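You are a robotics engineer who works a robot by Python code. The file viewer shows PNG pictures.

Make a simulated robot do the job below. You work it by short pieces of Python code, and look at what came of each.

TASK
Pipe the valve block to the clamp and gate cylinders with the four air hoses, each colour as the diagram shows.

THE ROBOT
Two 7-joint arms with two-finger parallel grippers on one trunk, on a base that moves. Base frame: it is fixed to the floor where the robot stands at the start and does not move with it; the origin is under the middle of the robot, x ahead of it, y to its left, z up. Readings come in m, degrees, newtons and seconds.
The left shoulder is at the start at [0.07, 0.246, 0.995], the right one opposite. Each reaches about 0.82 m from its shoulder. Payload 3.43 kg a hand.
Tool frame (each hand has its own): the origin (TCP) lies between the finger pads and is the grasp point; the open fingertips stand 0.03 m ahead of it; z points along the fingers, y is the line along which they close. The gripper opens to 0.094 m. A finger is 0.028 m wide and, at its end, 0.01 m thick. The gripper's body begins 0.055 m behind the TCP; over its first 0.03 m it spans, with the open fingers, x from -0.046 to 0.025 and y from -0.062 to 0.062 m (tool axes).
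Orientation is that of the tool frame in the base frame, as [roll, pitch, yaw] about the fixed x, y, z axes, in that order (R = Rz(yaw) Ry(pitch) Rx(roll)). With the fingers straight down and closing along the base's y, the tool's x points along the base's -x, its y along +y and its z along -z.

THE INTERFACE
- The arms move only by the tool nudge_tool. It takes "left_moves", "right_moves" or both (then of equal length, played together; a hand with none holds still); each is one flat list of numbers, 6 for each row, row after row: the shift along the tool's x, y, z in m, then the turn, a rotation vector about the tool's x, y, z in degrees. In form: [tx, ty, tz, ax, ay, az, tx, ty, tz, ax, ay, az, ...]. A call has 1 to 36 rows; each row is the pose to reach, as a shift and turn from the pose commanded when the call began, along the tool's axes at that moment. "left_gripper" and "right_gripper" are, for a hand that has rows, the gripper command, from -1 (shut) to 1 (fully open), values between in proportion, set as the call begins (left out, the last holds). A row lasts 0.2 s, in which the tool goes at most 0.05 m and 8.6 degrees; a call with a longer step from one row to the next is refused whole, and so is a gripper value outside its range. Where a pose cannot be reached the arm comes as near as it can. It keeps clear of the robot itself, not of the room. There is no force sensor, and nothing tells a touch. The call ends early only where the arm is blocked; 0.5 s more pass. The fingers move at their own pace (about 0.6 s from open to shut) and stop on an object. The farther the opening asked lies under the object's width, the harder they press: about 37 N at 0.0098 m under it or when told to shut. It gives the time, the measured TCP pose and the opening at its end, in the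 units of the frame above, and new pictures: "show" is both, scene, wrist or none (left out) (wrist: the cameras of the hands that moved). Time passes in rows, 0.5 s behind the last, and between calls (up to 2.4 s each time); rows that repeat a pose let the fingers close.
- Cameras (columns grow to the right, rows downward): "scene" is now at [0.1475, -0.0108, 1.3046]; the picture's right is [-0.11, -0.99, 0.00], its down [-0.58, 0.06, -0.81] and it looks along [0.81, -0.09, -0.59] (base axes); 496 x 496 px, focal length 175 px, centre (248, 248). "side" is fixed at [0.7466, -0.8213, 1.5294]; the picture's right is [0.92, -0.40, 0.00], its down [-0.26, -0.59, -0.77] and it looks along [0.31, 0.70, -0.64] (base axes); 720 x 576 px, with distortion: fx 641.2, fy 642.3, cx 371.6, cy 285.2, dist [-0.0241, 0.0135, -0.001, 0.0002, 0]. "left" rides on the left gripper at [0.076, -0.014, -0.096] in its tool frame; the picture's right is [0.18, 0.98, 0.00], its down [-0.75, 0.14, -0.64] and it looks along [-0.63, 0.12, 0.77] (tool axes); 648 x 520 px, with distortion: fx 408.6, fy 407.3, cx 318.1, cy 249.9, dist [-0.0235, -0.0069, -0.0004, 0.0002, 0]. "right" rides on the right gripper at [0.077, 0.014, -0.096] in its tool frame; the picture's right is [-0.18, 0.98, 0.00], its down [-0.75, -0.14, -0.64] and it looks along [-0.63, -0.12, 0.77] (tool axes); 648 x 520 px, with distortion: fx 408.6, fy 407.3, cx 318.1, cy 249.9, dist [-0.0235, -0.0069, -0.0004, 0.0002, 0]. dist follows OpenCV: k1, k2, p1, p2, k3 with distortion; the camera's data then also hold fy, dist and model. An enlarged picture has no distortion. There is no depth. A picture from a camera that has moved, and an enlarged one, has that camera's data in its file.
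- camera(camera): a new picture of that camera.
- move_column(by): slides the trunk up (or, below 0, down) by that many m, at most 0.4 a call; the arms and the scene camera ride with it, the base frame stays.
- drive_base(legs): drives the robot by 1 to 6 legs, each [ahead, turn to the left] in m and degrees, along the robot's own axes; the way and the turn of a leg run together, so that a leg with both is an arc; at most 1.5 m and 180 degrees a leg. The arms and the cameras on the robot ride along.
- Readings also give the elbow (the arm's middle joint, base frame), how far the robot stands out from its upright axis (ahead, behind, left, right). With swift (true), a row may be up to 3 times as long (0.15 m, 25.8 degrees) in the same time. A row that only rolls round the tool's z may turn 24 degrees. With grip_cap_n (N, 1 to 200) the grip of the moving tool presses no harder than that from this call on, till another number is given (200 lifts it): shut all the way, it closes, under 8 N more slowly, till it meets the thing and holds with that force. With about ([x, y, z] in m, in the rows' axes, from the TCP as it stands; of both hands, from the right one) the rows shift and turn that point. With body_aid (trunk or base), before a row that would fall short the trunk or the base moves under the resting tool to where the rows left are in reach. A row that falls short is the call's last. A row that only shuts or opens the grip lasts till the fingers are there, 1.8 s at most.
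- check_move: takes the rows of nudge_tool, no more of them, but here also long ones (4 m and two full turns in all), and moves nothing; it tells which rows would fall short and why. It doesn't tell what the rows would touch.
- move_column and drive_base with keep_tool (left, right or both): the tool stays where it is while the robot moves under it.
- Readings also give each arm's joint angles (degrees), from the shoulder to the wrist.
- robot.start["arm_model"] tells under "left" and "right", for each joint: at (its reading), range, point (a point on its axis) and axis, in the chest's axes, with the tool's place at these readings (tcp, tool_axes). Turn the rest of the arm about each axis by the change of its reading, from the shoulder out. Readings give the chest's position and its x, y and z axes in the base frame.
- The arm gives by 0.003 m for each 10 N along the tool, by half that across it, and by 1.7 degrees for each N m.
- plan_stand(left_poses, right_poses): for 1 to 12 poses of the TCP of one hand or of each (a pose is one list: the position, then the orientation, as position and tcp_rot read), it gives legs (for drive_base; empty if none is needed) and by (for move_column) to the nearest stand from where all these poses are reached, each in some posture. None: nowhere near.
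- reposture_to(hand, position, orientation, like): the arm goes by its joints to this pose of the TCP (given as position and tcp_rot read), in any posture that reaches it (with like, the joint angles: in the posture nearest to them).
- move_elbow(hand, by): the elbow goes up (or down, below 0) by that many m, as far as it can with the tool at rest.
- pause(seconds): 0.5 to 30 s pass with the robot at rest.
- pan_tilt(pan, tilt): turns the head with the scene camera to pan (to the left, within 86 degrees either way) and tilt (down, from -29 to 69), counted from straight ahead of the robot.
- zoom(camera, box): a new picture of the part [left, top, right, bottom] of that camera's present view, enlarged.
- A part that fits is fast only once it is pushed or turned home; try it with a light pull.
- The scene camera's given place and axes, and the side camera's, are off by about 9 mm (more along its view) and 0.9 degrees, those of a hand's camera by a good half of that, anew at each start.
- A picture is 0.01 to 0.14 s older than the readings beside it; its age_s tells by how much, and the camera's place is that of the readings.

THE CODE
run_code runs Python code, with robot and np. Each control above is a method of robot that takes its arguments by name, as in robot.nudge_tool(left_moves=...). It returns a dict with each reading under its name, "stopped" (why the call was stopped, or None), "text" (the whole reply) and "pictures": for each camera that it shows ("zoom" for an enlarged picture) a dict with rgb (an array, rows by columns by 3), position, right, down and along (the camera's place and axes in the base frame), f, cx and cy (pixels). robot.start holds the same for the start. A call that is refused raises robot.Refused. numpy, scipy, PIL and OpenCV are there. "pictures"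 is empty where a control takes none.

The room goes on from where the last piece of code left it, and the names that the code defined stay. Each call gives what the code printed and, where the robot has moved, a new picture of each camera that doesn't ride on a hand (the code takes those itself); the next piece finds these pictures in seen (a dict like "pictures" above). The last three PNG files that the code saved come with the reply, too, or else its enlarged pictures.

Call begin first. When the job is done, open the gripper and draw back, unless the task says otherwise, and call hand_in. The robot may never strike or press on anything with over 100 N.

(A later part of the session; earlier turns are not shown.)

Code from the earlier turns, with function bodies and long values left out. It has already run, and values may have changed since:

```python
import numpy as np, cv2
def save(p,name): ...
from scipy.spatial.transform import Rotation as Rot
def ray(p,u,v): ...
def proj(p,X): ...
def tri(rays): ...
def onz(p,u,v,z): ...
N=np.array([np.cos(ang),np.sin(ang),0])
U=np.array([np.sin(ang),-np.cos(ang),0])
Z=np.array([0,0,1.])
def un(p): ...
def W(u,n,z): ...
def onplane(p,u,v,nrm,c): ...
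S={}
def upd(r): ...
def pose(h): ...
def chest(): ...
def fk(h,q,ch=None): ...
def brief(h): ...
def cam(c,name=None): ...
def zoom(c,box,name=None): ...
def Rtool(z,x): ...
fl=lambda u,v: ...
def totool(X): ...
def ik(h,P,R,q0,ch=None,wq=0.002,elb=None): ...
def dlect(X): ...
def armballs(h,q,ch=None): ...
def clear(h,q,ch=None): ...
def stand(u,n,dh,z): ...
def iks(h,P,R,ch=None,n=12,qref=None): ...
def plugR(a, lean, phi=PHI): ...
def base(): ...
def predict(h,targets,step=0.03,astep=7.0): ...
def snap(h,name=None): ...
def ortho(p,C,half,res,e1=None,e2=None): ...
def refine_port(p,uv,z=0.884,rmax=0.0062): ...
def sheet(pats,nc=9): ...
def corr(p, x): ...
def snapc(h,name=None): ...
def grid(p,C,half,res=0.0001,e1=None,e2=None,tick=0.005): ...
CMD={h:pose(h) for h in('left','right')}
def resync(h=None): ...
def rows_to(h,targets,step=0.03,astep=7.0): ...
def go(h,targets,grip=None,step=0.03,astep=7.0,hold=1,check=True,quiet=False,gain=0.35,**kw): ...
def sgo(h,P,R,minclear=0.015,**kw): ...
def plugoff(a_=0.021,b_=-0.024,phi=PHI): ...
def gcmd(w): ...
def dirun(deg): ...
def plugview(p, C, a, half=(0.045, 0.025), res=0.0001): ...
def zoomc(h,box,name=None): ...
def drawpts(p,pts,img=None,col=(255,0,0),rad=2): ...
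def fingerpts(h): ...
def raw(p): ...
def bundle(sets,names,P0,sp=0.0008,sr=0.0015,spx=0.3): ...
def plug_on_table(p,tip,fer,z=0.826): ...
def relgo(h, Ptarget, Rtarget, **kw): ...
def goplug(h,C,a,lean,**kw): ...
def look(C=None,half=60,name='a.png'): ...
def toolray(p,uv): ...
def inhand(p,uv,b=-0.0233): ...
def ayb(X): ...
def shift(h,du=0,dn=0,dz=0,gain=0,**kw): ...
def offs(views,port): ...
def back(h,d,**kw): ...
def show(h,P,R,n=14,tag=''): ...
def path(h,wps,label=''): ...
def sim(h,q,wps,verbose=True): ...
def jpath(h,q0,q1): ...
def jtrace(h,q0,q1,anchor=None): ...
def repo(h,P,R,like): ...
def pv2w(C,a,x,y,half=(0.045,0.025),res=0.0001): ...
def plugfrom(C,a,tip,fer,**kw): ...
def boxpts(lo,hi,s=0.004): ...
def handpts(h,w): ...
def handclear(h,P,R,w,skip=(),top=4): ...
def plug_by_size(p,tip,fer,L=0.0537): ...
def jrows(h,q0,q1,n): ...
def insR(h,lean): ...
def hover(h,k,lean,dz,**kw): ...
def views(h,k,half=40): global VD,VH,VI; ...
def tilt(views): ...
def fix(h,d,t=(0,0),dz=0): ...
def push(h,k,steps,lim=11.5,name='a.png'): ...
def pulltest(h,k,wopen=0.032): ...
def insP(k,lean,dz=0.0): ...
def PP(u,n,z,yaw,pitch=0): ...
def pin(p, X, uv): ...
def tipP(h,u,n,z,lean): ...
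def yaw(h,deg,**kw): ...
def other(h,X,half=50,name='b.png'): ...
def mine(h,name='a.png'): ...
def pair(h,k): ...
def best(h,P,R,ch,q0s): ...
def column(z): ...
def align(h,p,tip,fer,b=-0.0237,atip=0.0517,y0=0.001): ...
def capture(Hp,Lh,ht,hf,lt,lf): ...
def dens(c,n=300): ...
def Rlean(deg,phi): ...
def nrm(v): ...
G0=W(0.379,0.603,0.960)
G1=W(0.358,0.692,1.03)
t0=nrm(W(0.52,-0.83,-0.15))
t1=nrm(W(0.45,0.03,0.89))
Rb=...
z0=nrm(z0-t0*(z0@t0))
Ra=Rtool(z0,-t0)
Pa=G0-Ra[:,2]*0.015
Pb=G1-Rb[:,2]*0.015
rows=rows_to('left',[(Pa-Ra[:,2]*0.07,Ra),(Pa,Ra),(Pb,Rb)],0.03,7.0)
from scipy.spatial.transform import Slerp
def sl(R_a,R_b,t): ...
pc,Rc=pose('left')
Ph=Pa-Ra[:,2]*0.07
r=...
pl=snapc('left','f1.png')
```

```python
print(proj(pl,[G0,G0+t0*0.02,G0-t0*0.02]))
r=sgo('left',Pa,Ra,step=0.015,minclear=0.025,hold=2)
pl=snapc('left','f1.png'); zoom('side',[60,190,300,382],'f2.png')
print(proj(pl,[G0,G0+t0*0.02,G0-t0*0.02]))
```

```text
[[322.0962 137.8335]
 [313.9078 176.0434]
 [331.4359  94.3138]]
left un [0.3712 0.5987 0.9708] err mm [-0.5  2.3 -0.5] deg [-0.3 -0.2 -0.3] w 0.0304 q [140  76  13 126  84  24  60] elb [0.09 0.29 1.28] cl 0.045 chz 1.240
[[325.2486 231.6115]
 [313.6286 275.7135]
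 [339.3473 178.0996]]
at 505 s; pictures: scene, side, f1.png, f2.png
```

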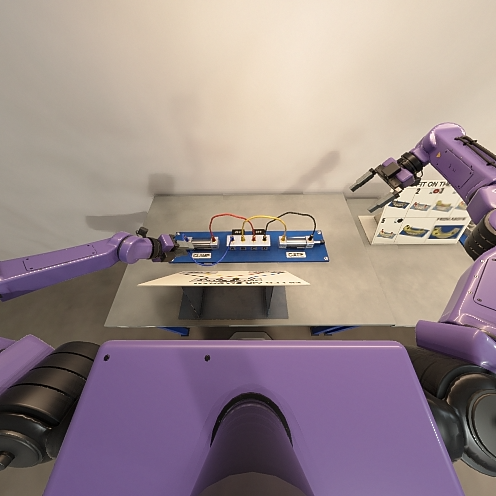

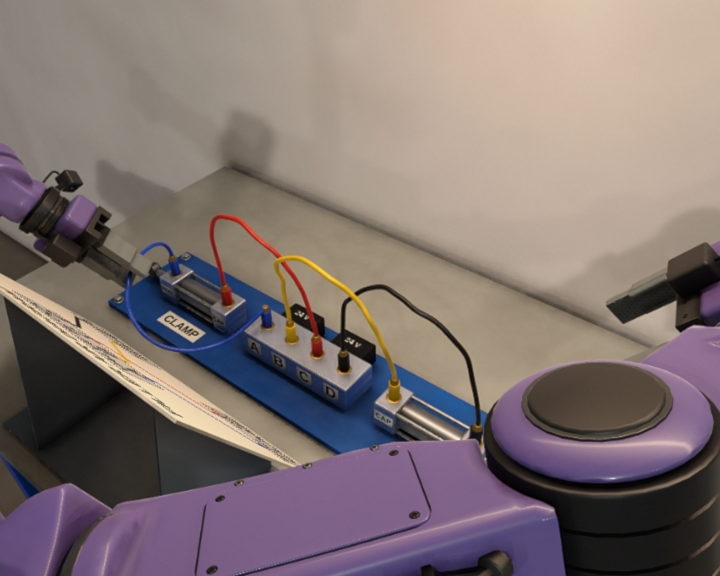

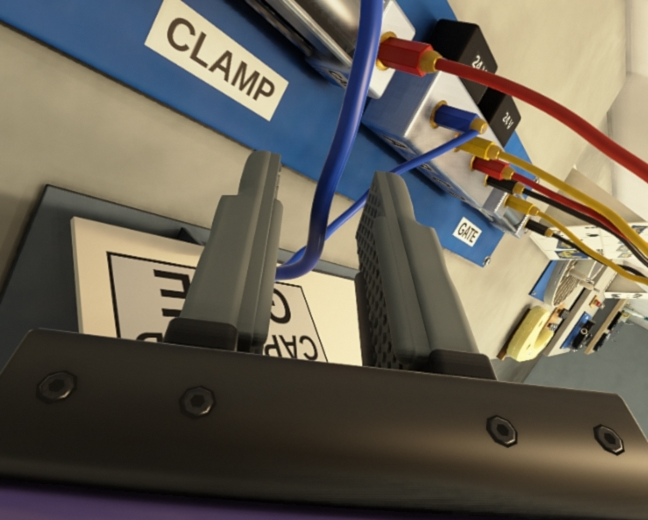

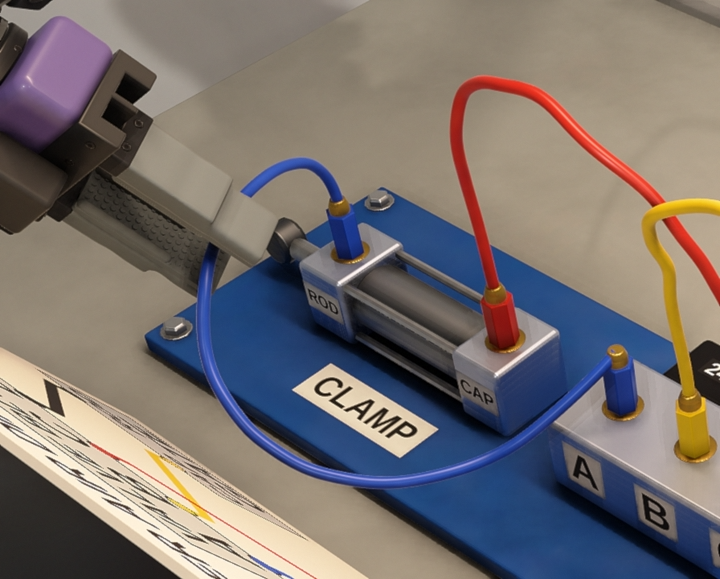

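```python
dep=0.008
r=sgo('left',G0-Ra[:,2]*dep,Ra,grip=gcmd(0.012),hold=3)
r=sgo('left',G0-Ra[:,2]*dep,Ra,grip=gcmd(0.0045),hold=3,gain=0)
F=W(0.340,0.697,0.91)
def arc(t):
    a=G0-F; b=G1-F; ra,rb=np.linalg.norm(a),np.linalg.norm(b)
    d=nrm(a/ra*(1-t)+b/rb*t); G=F+d*(ra+(rb-ra)*t); R=sl(Ra,Rb,t)
    return G-R[:,2]*dep,R
for t in (0.17,0.34):
    r=sgo('left',*arc(t),step=0.01,astep=4,minclear=0.025)
pl=snapc('left','f1.png'); zoom('side',[60,150,340,374],'f2.png')
```

```text
left un [0.3746 0.5987 0.9671] err mm [-0.5 -0.8  1.1] deg [ 0.1 -0.2 -0.3] w 0.0123 q [137  74  15 125  82  21  64] elb [0.1  0.29 1.28] cl 0.043 chz 1.239
left un [0.376  0.5997 0.9657] err mm [ 0.9  0.3 -0.3] deg [ 0.1 -0.2  0.3] w 0.0054 q [137  74  15 126  81  21  66] elb [0.1  0.29 1.28] cl 0.041 chz 1.239
left un [0.3751 0.6083 0.9812] err mm [ 1.2 -0.3 -0.8] deg [-0.1  0.1 -0.3] w 0.0054 q [133  74  23 120 105  32  52] elb [0.1  0.3  1.28] cl 0.058 chz 1.239
left un [0.3723 0.6217 0.9979] err mm [ 0.9  0.1 -0.3] deg [-0.1  0.1  0.3] w 0.0054 q [128  72  30 113 120  41  48] elb [0.1  0.31 1.28] cl 0.079 chz 1.239
at 509 s; pictures: scene, side, f1.png, f2.png
```

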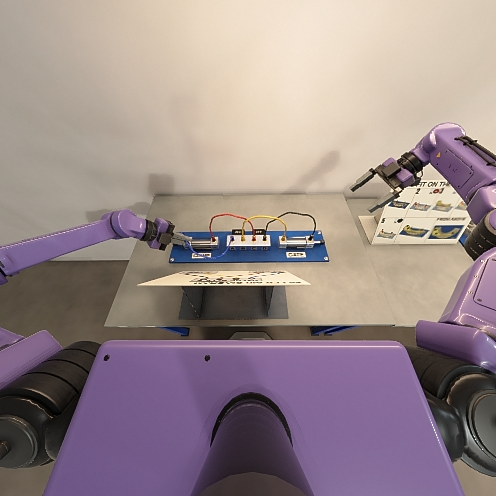

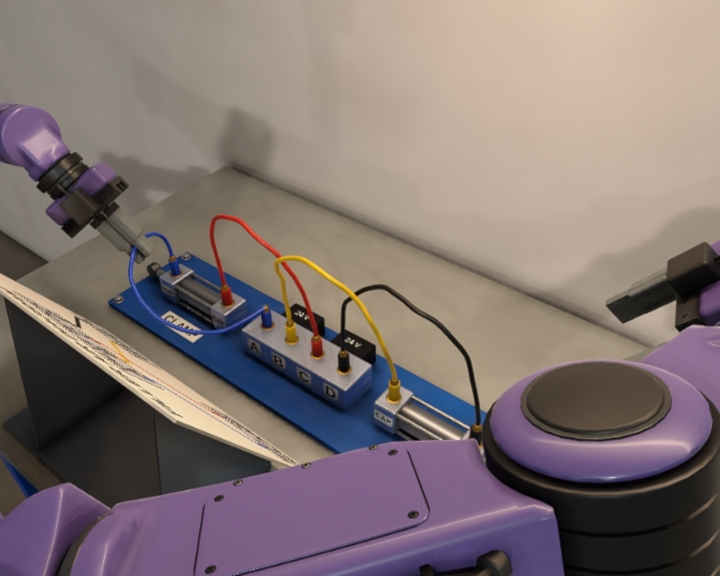

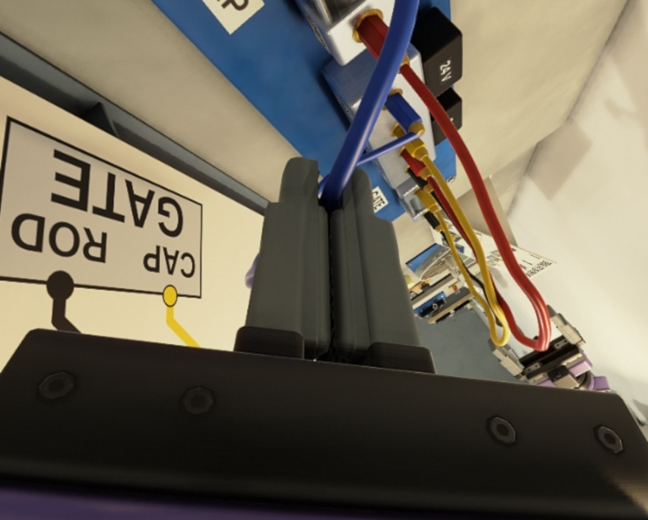

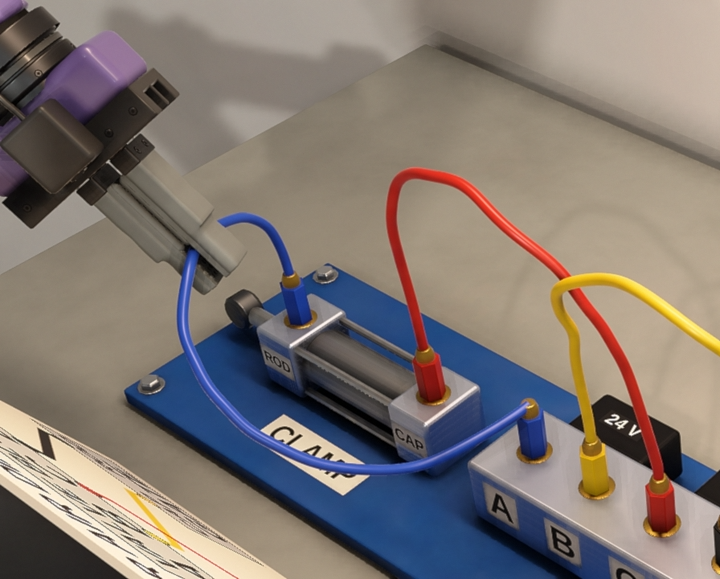

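```python
for t in (0.5,0.63,0.76):
    r=sgo('left',*arc(t),step=0.01,astep=4,minclear=0.025)
pl=snapc('left','f1.png'); zoom('side',[60,150,340,374],'f2.png')
```

```text
left un [0.366  0.637  1.0116] err mm [-1.6 -0.2 -0.3] deg [ 0.1 -0.1 -0. ] w 0.0054 q [123  69  36 105 132  51  44] elb [0.11 0.33 1.28] cl 0.101 chz 1.240
left un [0.3653 0.6514 1.0196] err mm [ 1.6 -0.2 -1.3] deg [-0.2  0.2  0. ] w 0.0054 q [119  65  39  98 140  59  44] elb [0.12 0.35 1.29] cl 0.120 chz 1.240
left un [0.3596 0.6673 1.0267] err mm [ 0.3  0.9 -0.8] deg [-0.1  0.1 -0.1] w 0.0054 q [115  62  41  90 146  67  44] elb [0.13 0.36 1.28] cl 0.131 chz 1.240
at 513 s; pictures: scene, side, f1.png, f2.png
```

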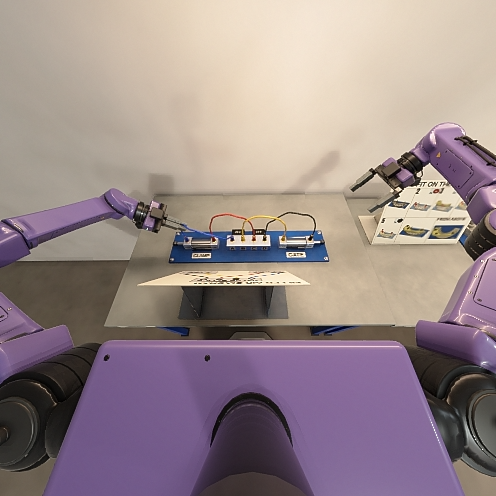

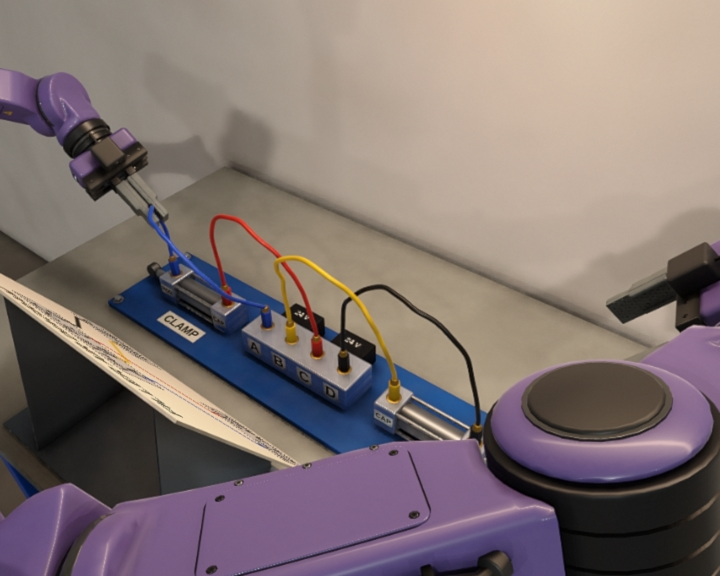

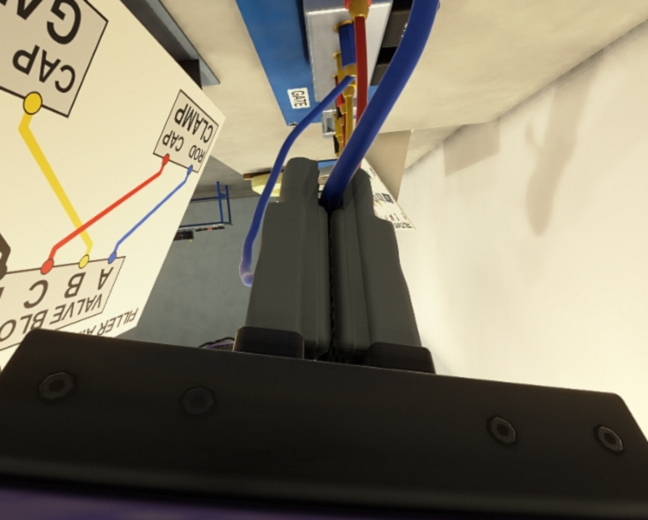

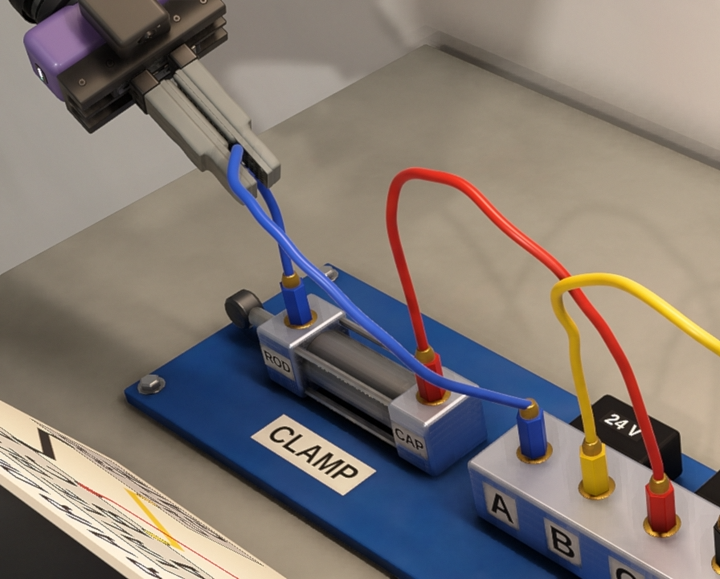

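```python
for t in (0.88,1.0):
    r=sgo('left',*arc(t),step=0.01,astep=4,minclear=0.025)
pl=snapc('left','f1.png'); zoom('side',[60,150,340,374],'f2.png'); look(W(0.46,0.70,0.95),45,'f3.png')
```

```text
left un [0.3552 0.6802 1.0318] err mm [0.2 0.6 0.4] deg [ 0.1  0.  -0.1] w 0.0054 q [109  60  45  83 150  74  46] elb [0.14 0.38 1.27] cl 0.125 chz 1.239
left un [0.351  0.6917 1.0324] err mm [ 0.1 -0.3 -1.2] deg [ 0.1 -0.3  0.1] w 0.0054 q [101  58  52  76 151  81  50] elb [0.14 0.39 1.26] cl 0.117 chz 1.242
at 515 s; pictures: scene, side, f1.png, f2.png, f3.png
```

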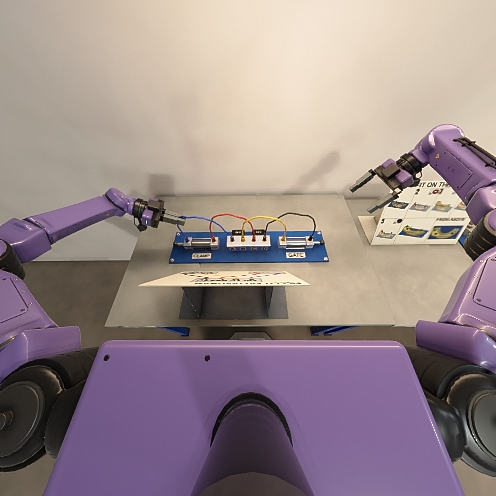

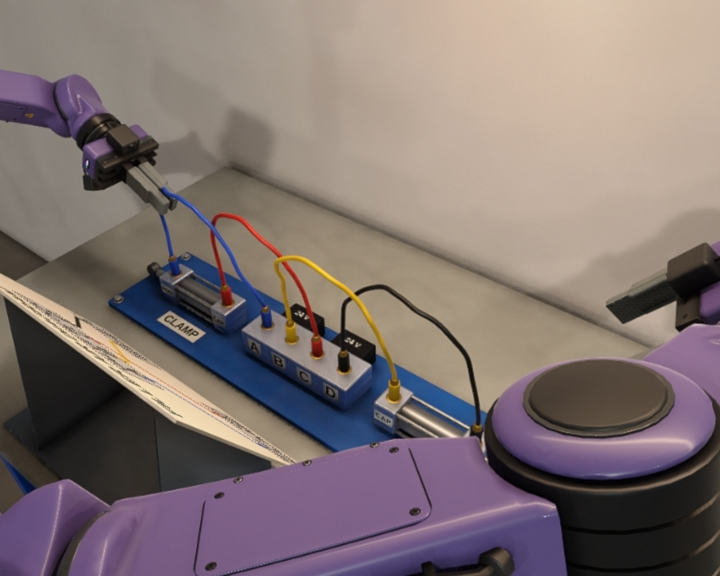

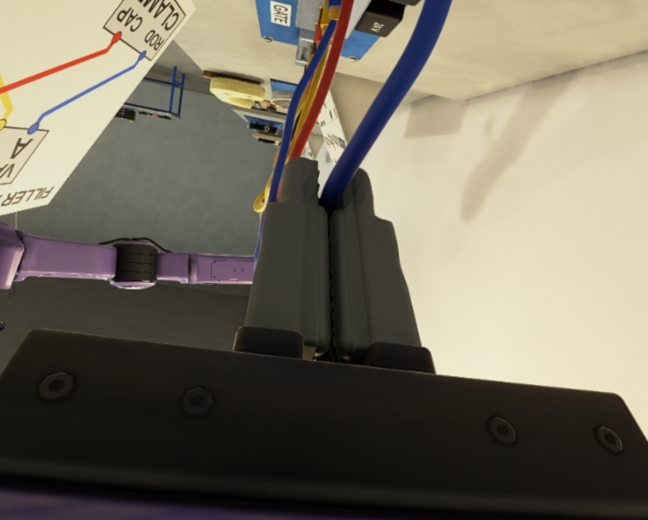

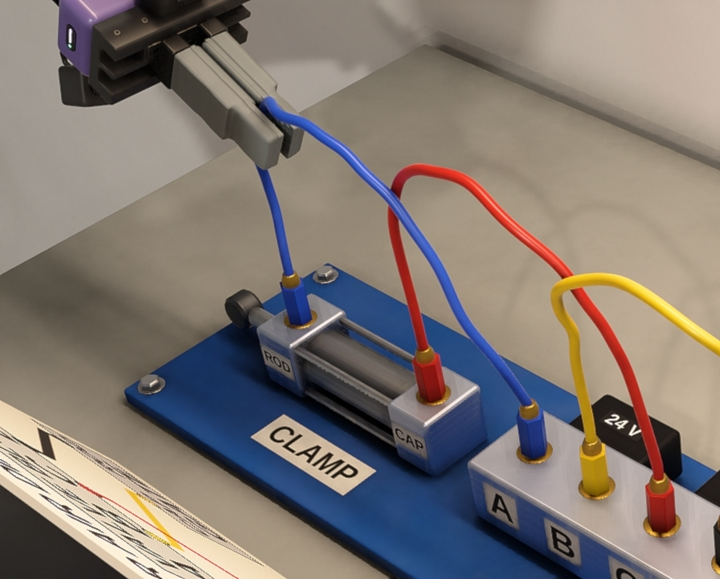

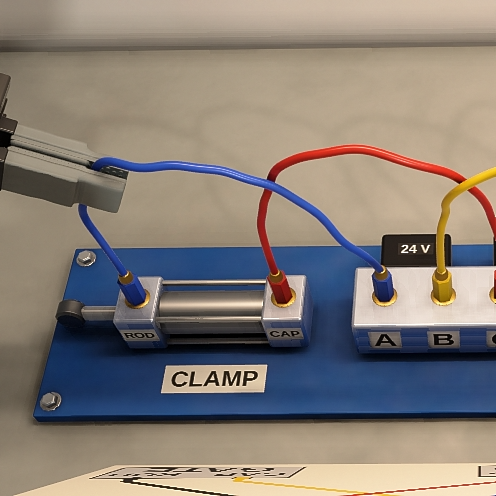

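```python
pc,Rc=CMD['left']
Rn=Rot.from_rotvec(np.radians(8)*N*(1 if np.cross(N,Z)@U>0 else -1)).as_matrix()@Rc
r=sgo('left',pc+W(0.014,0.010,-0.004),Rn,step=0.005,astep=3,hold=3)
zoom('side',[60,150,340,374],'f1.png')
r=shift('left',grip=gcmd(0.009),hold=6)
r=shift('left',grip=gcmd(0.014),hold=6)
zoom('side',[60,150,340,374],'f2.png'); look(W(0.46,0.70,0.95),45,'f3.png')
```

```text
left un [0.3652 0.7005 1.0302] err mm [ 0.3 -1.4  1. ] deg [-0.1  0.  -0.2] w 0.0054 q [105  55  49  77 147  75  57] elb [0.15 0.4  1.27] cl 0.117 chz 1.242
left un [0.3654 0.7009 1.0299] err mm [ 0.4 -0.5  0.4] deg [-0.1  0.1 -0.1] w 0.0093 q [105  55  49  77 147  75  57] elb [0.15 0.4  1.27] cl 0.117 chz 1.242
left un [0.3654 0.7009 1.0297] err mm [ 0.4 -0.5  0.2] deg [-0.1  0.   0.4] w 0.0142 q [105  55  49  78 147  75  58] elb [0.15 0.4  1.27] cl 0.117 chz 1.242
at 519 s; pictures: scene, side, f1.png, f2.png, f3.png
```

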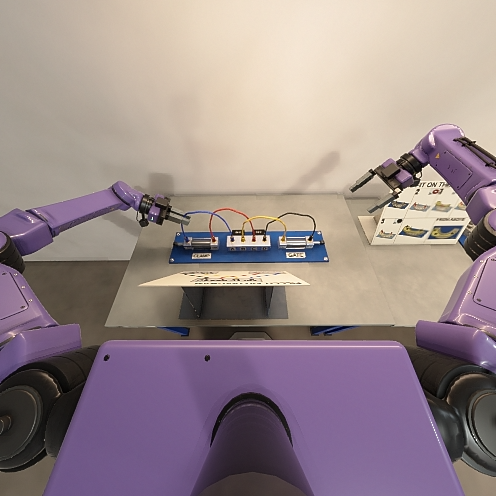

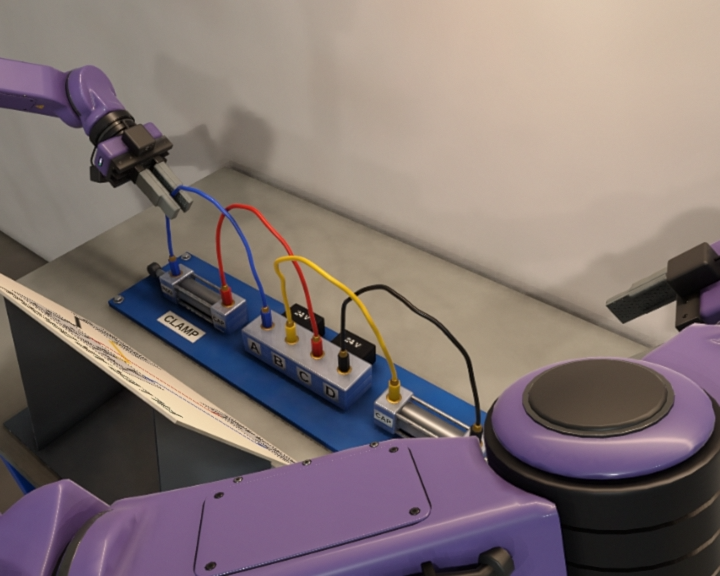

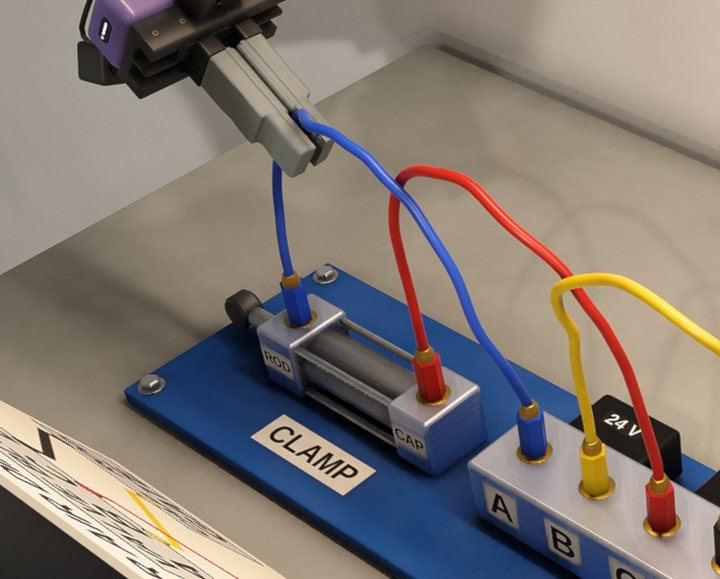

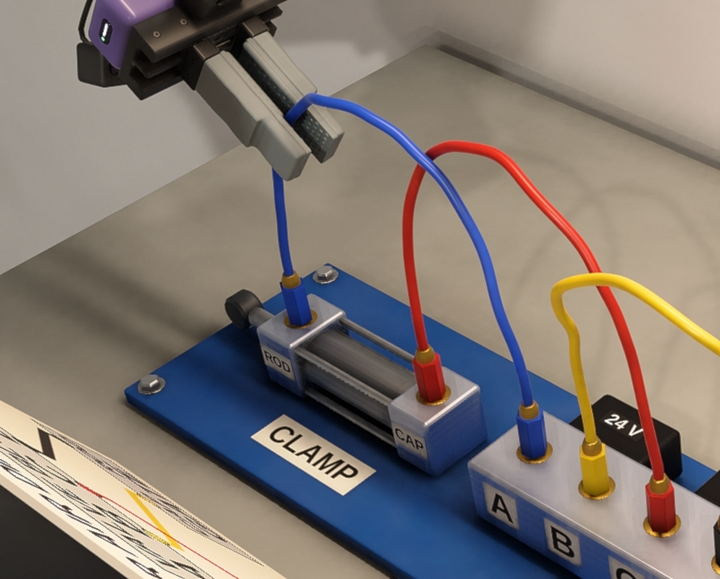

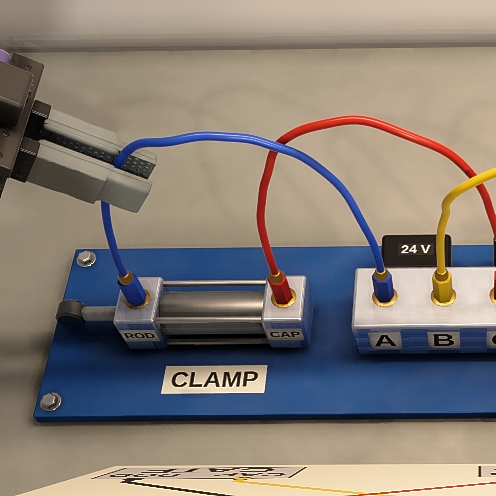

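```python
for w in (0.022,0.032,0.045):
    r=shift('left',grip=gcmd(w),hold=6)
zoom('side',[60,150,340,374],'f2.png'); look(W(0.46,0.70,0.95),45,'f3.png'); pl=snapc('left','f1.png')
```

```text
left un [0.364  0.7015 1.0308] err mm [-1.   0.1  1.3] deg [-0.1  0.   0.3] w 0.0222 q [105  55  49  77 147  75  58] elb [0.15 0.4  1.27] cl 0.117 chz 1.242
left un [0.3641 0.7017 1.0306] err mm [-0.9  0.3  1.1] deg [-0.1  0.   0.3] w 0.0321 q [105  55  49  77 147  75  58] elb [0.15 0.4  1.27] cl 0.117 chz 1.242
left un [0.3641 0.7009 1.0305] err mm [-0.9 -0.5  1. ] deg [-0.1  0.   0.3] w 0.0452 q [105  55  49  78 147  75  58] elb [0.15 0.4  1.27] cl 0.117 chz 1.242
at 525 s; pictures: scene, side, f2.png, f3.png, f1.png
```

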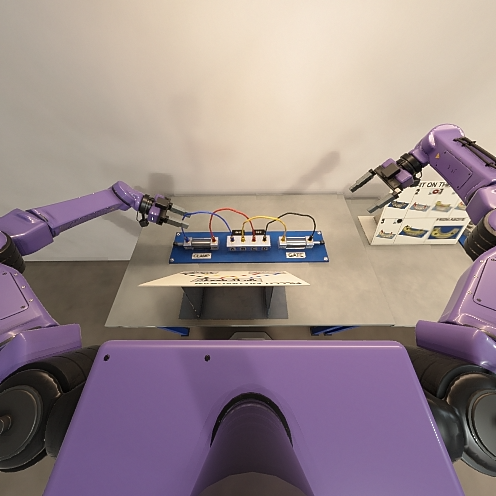

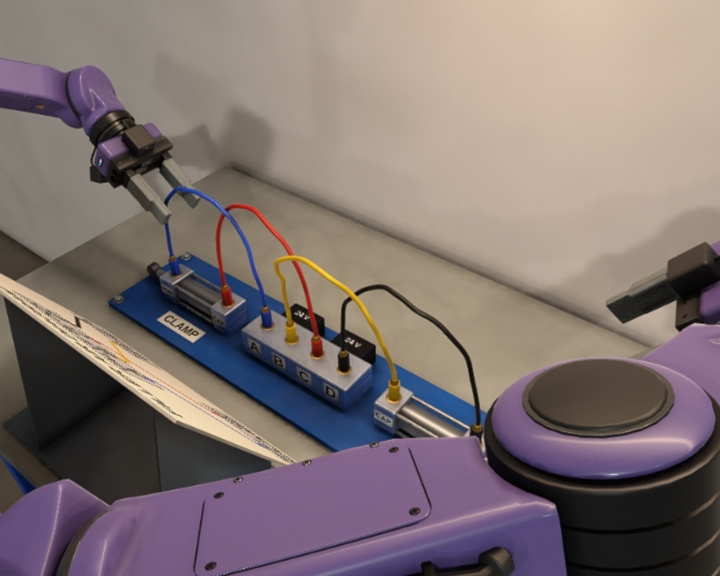

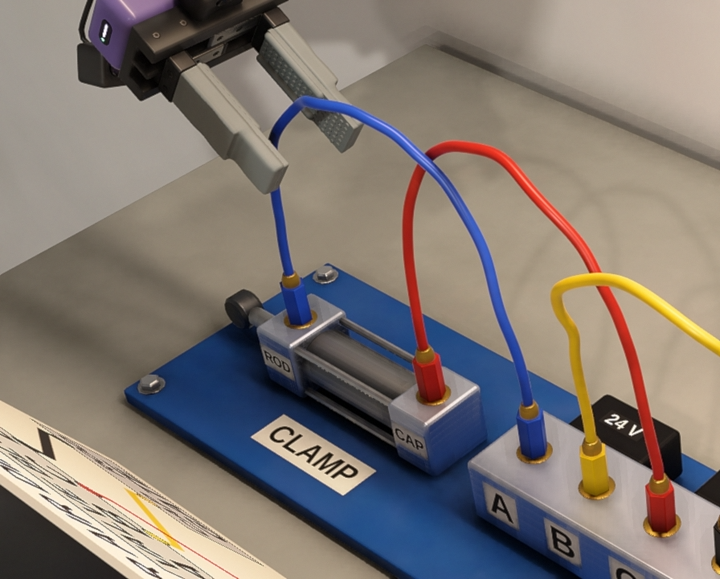

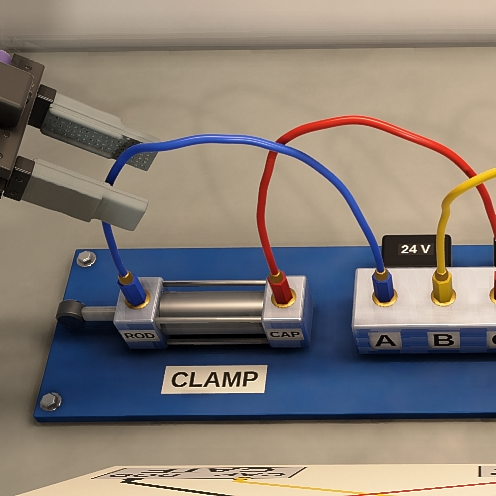

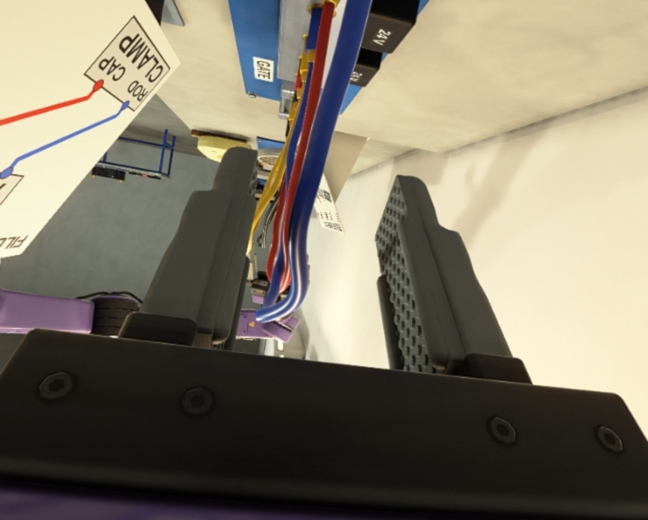

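```python
r=back('left',0.08,step=0.015)
r=shift('left',du=-0.03,dn=-0.01,dz=0.07,grip=1,hold=3)
upd(robot.pause(seconds=10))
zoom('side',[140,170,400,378],'f1.png'); zoom('side',[320,290,520,450],'f2.png'); look(W(0.615,0.70,0.92),80,'f3.png')
```

```text
left un [0.2983 0.7006 1.075 ] err mm [-1.  -0.9 -0.1] deg [-0.1  0.   0.3] w 0.0452 q [111  59  48  71 140  89  53] elb [0.14 0.38 1.28] cl 0.127 chz 1.242
left un [0.2667 0.6924 1.1434] err mm [-2.2  1.3 -1.7] deg [-0.2  0.   0. ] w 0.0934 q [120  62  46  70 134 100  54] elb [0.13 0.36 1.3 ] cl 0.137 chz 1.242
at 538 s; pictures: scene, side, f1.png, f2.png, f3.png
```

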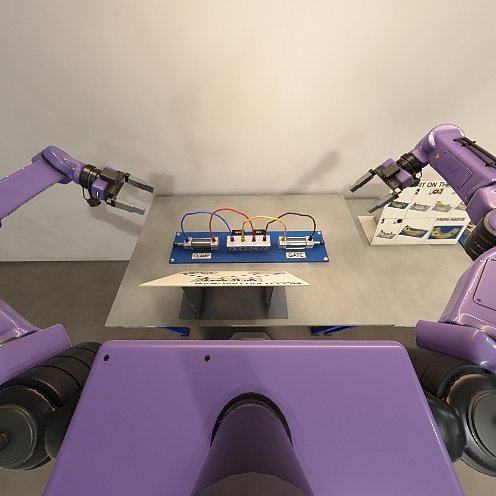

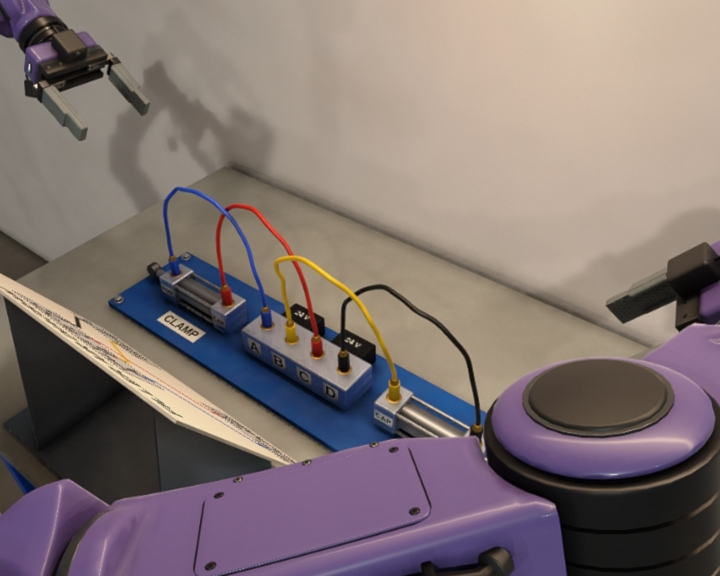

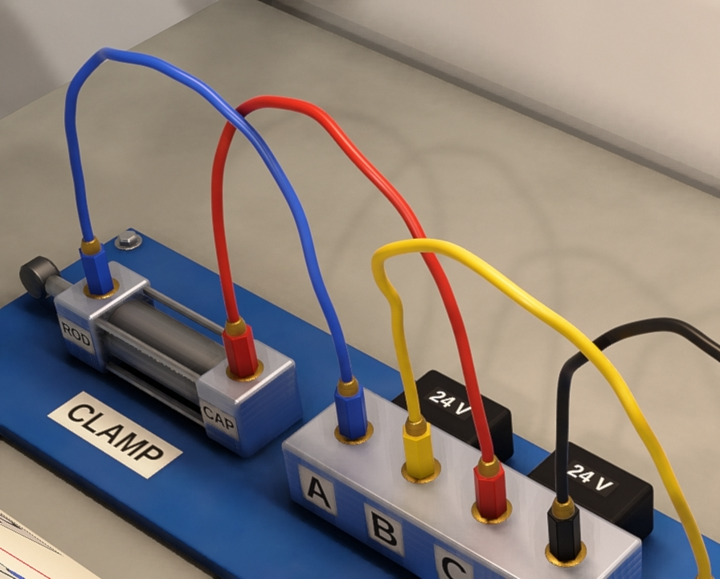

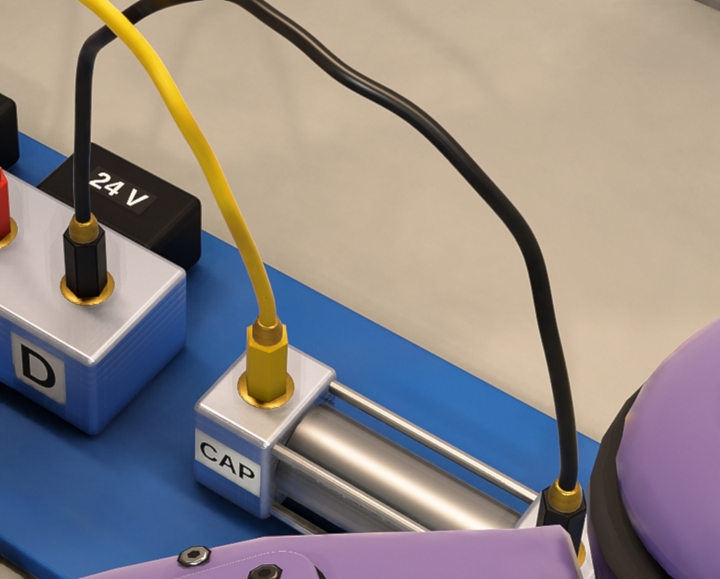

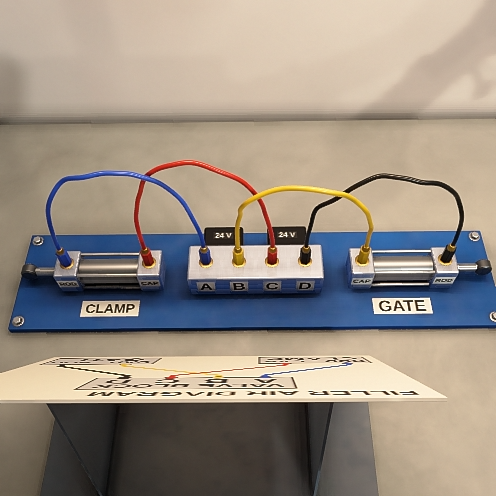

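Request:
hand_in()

```text
Handed in.
```

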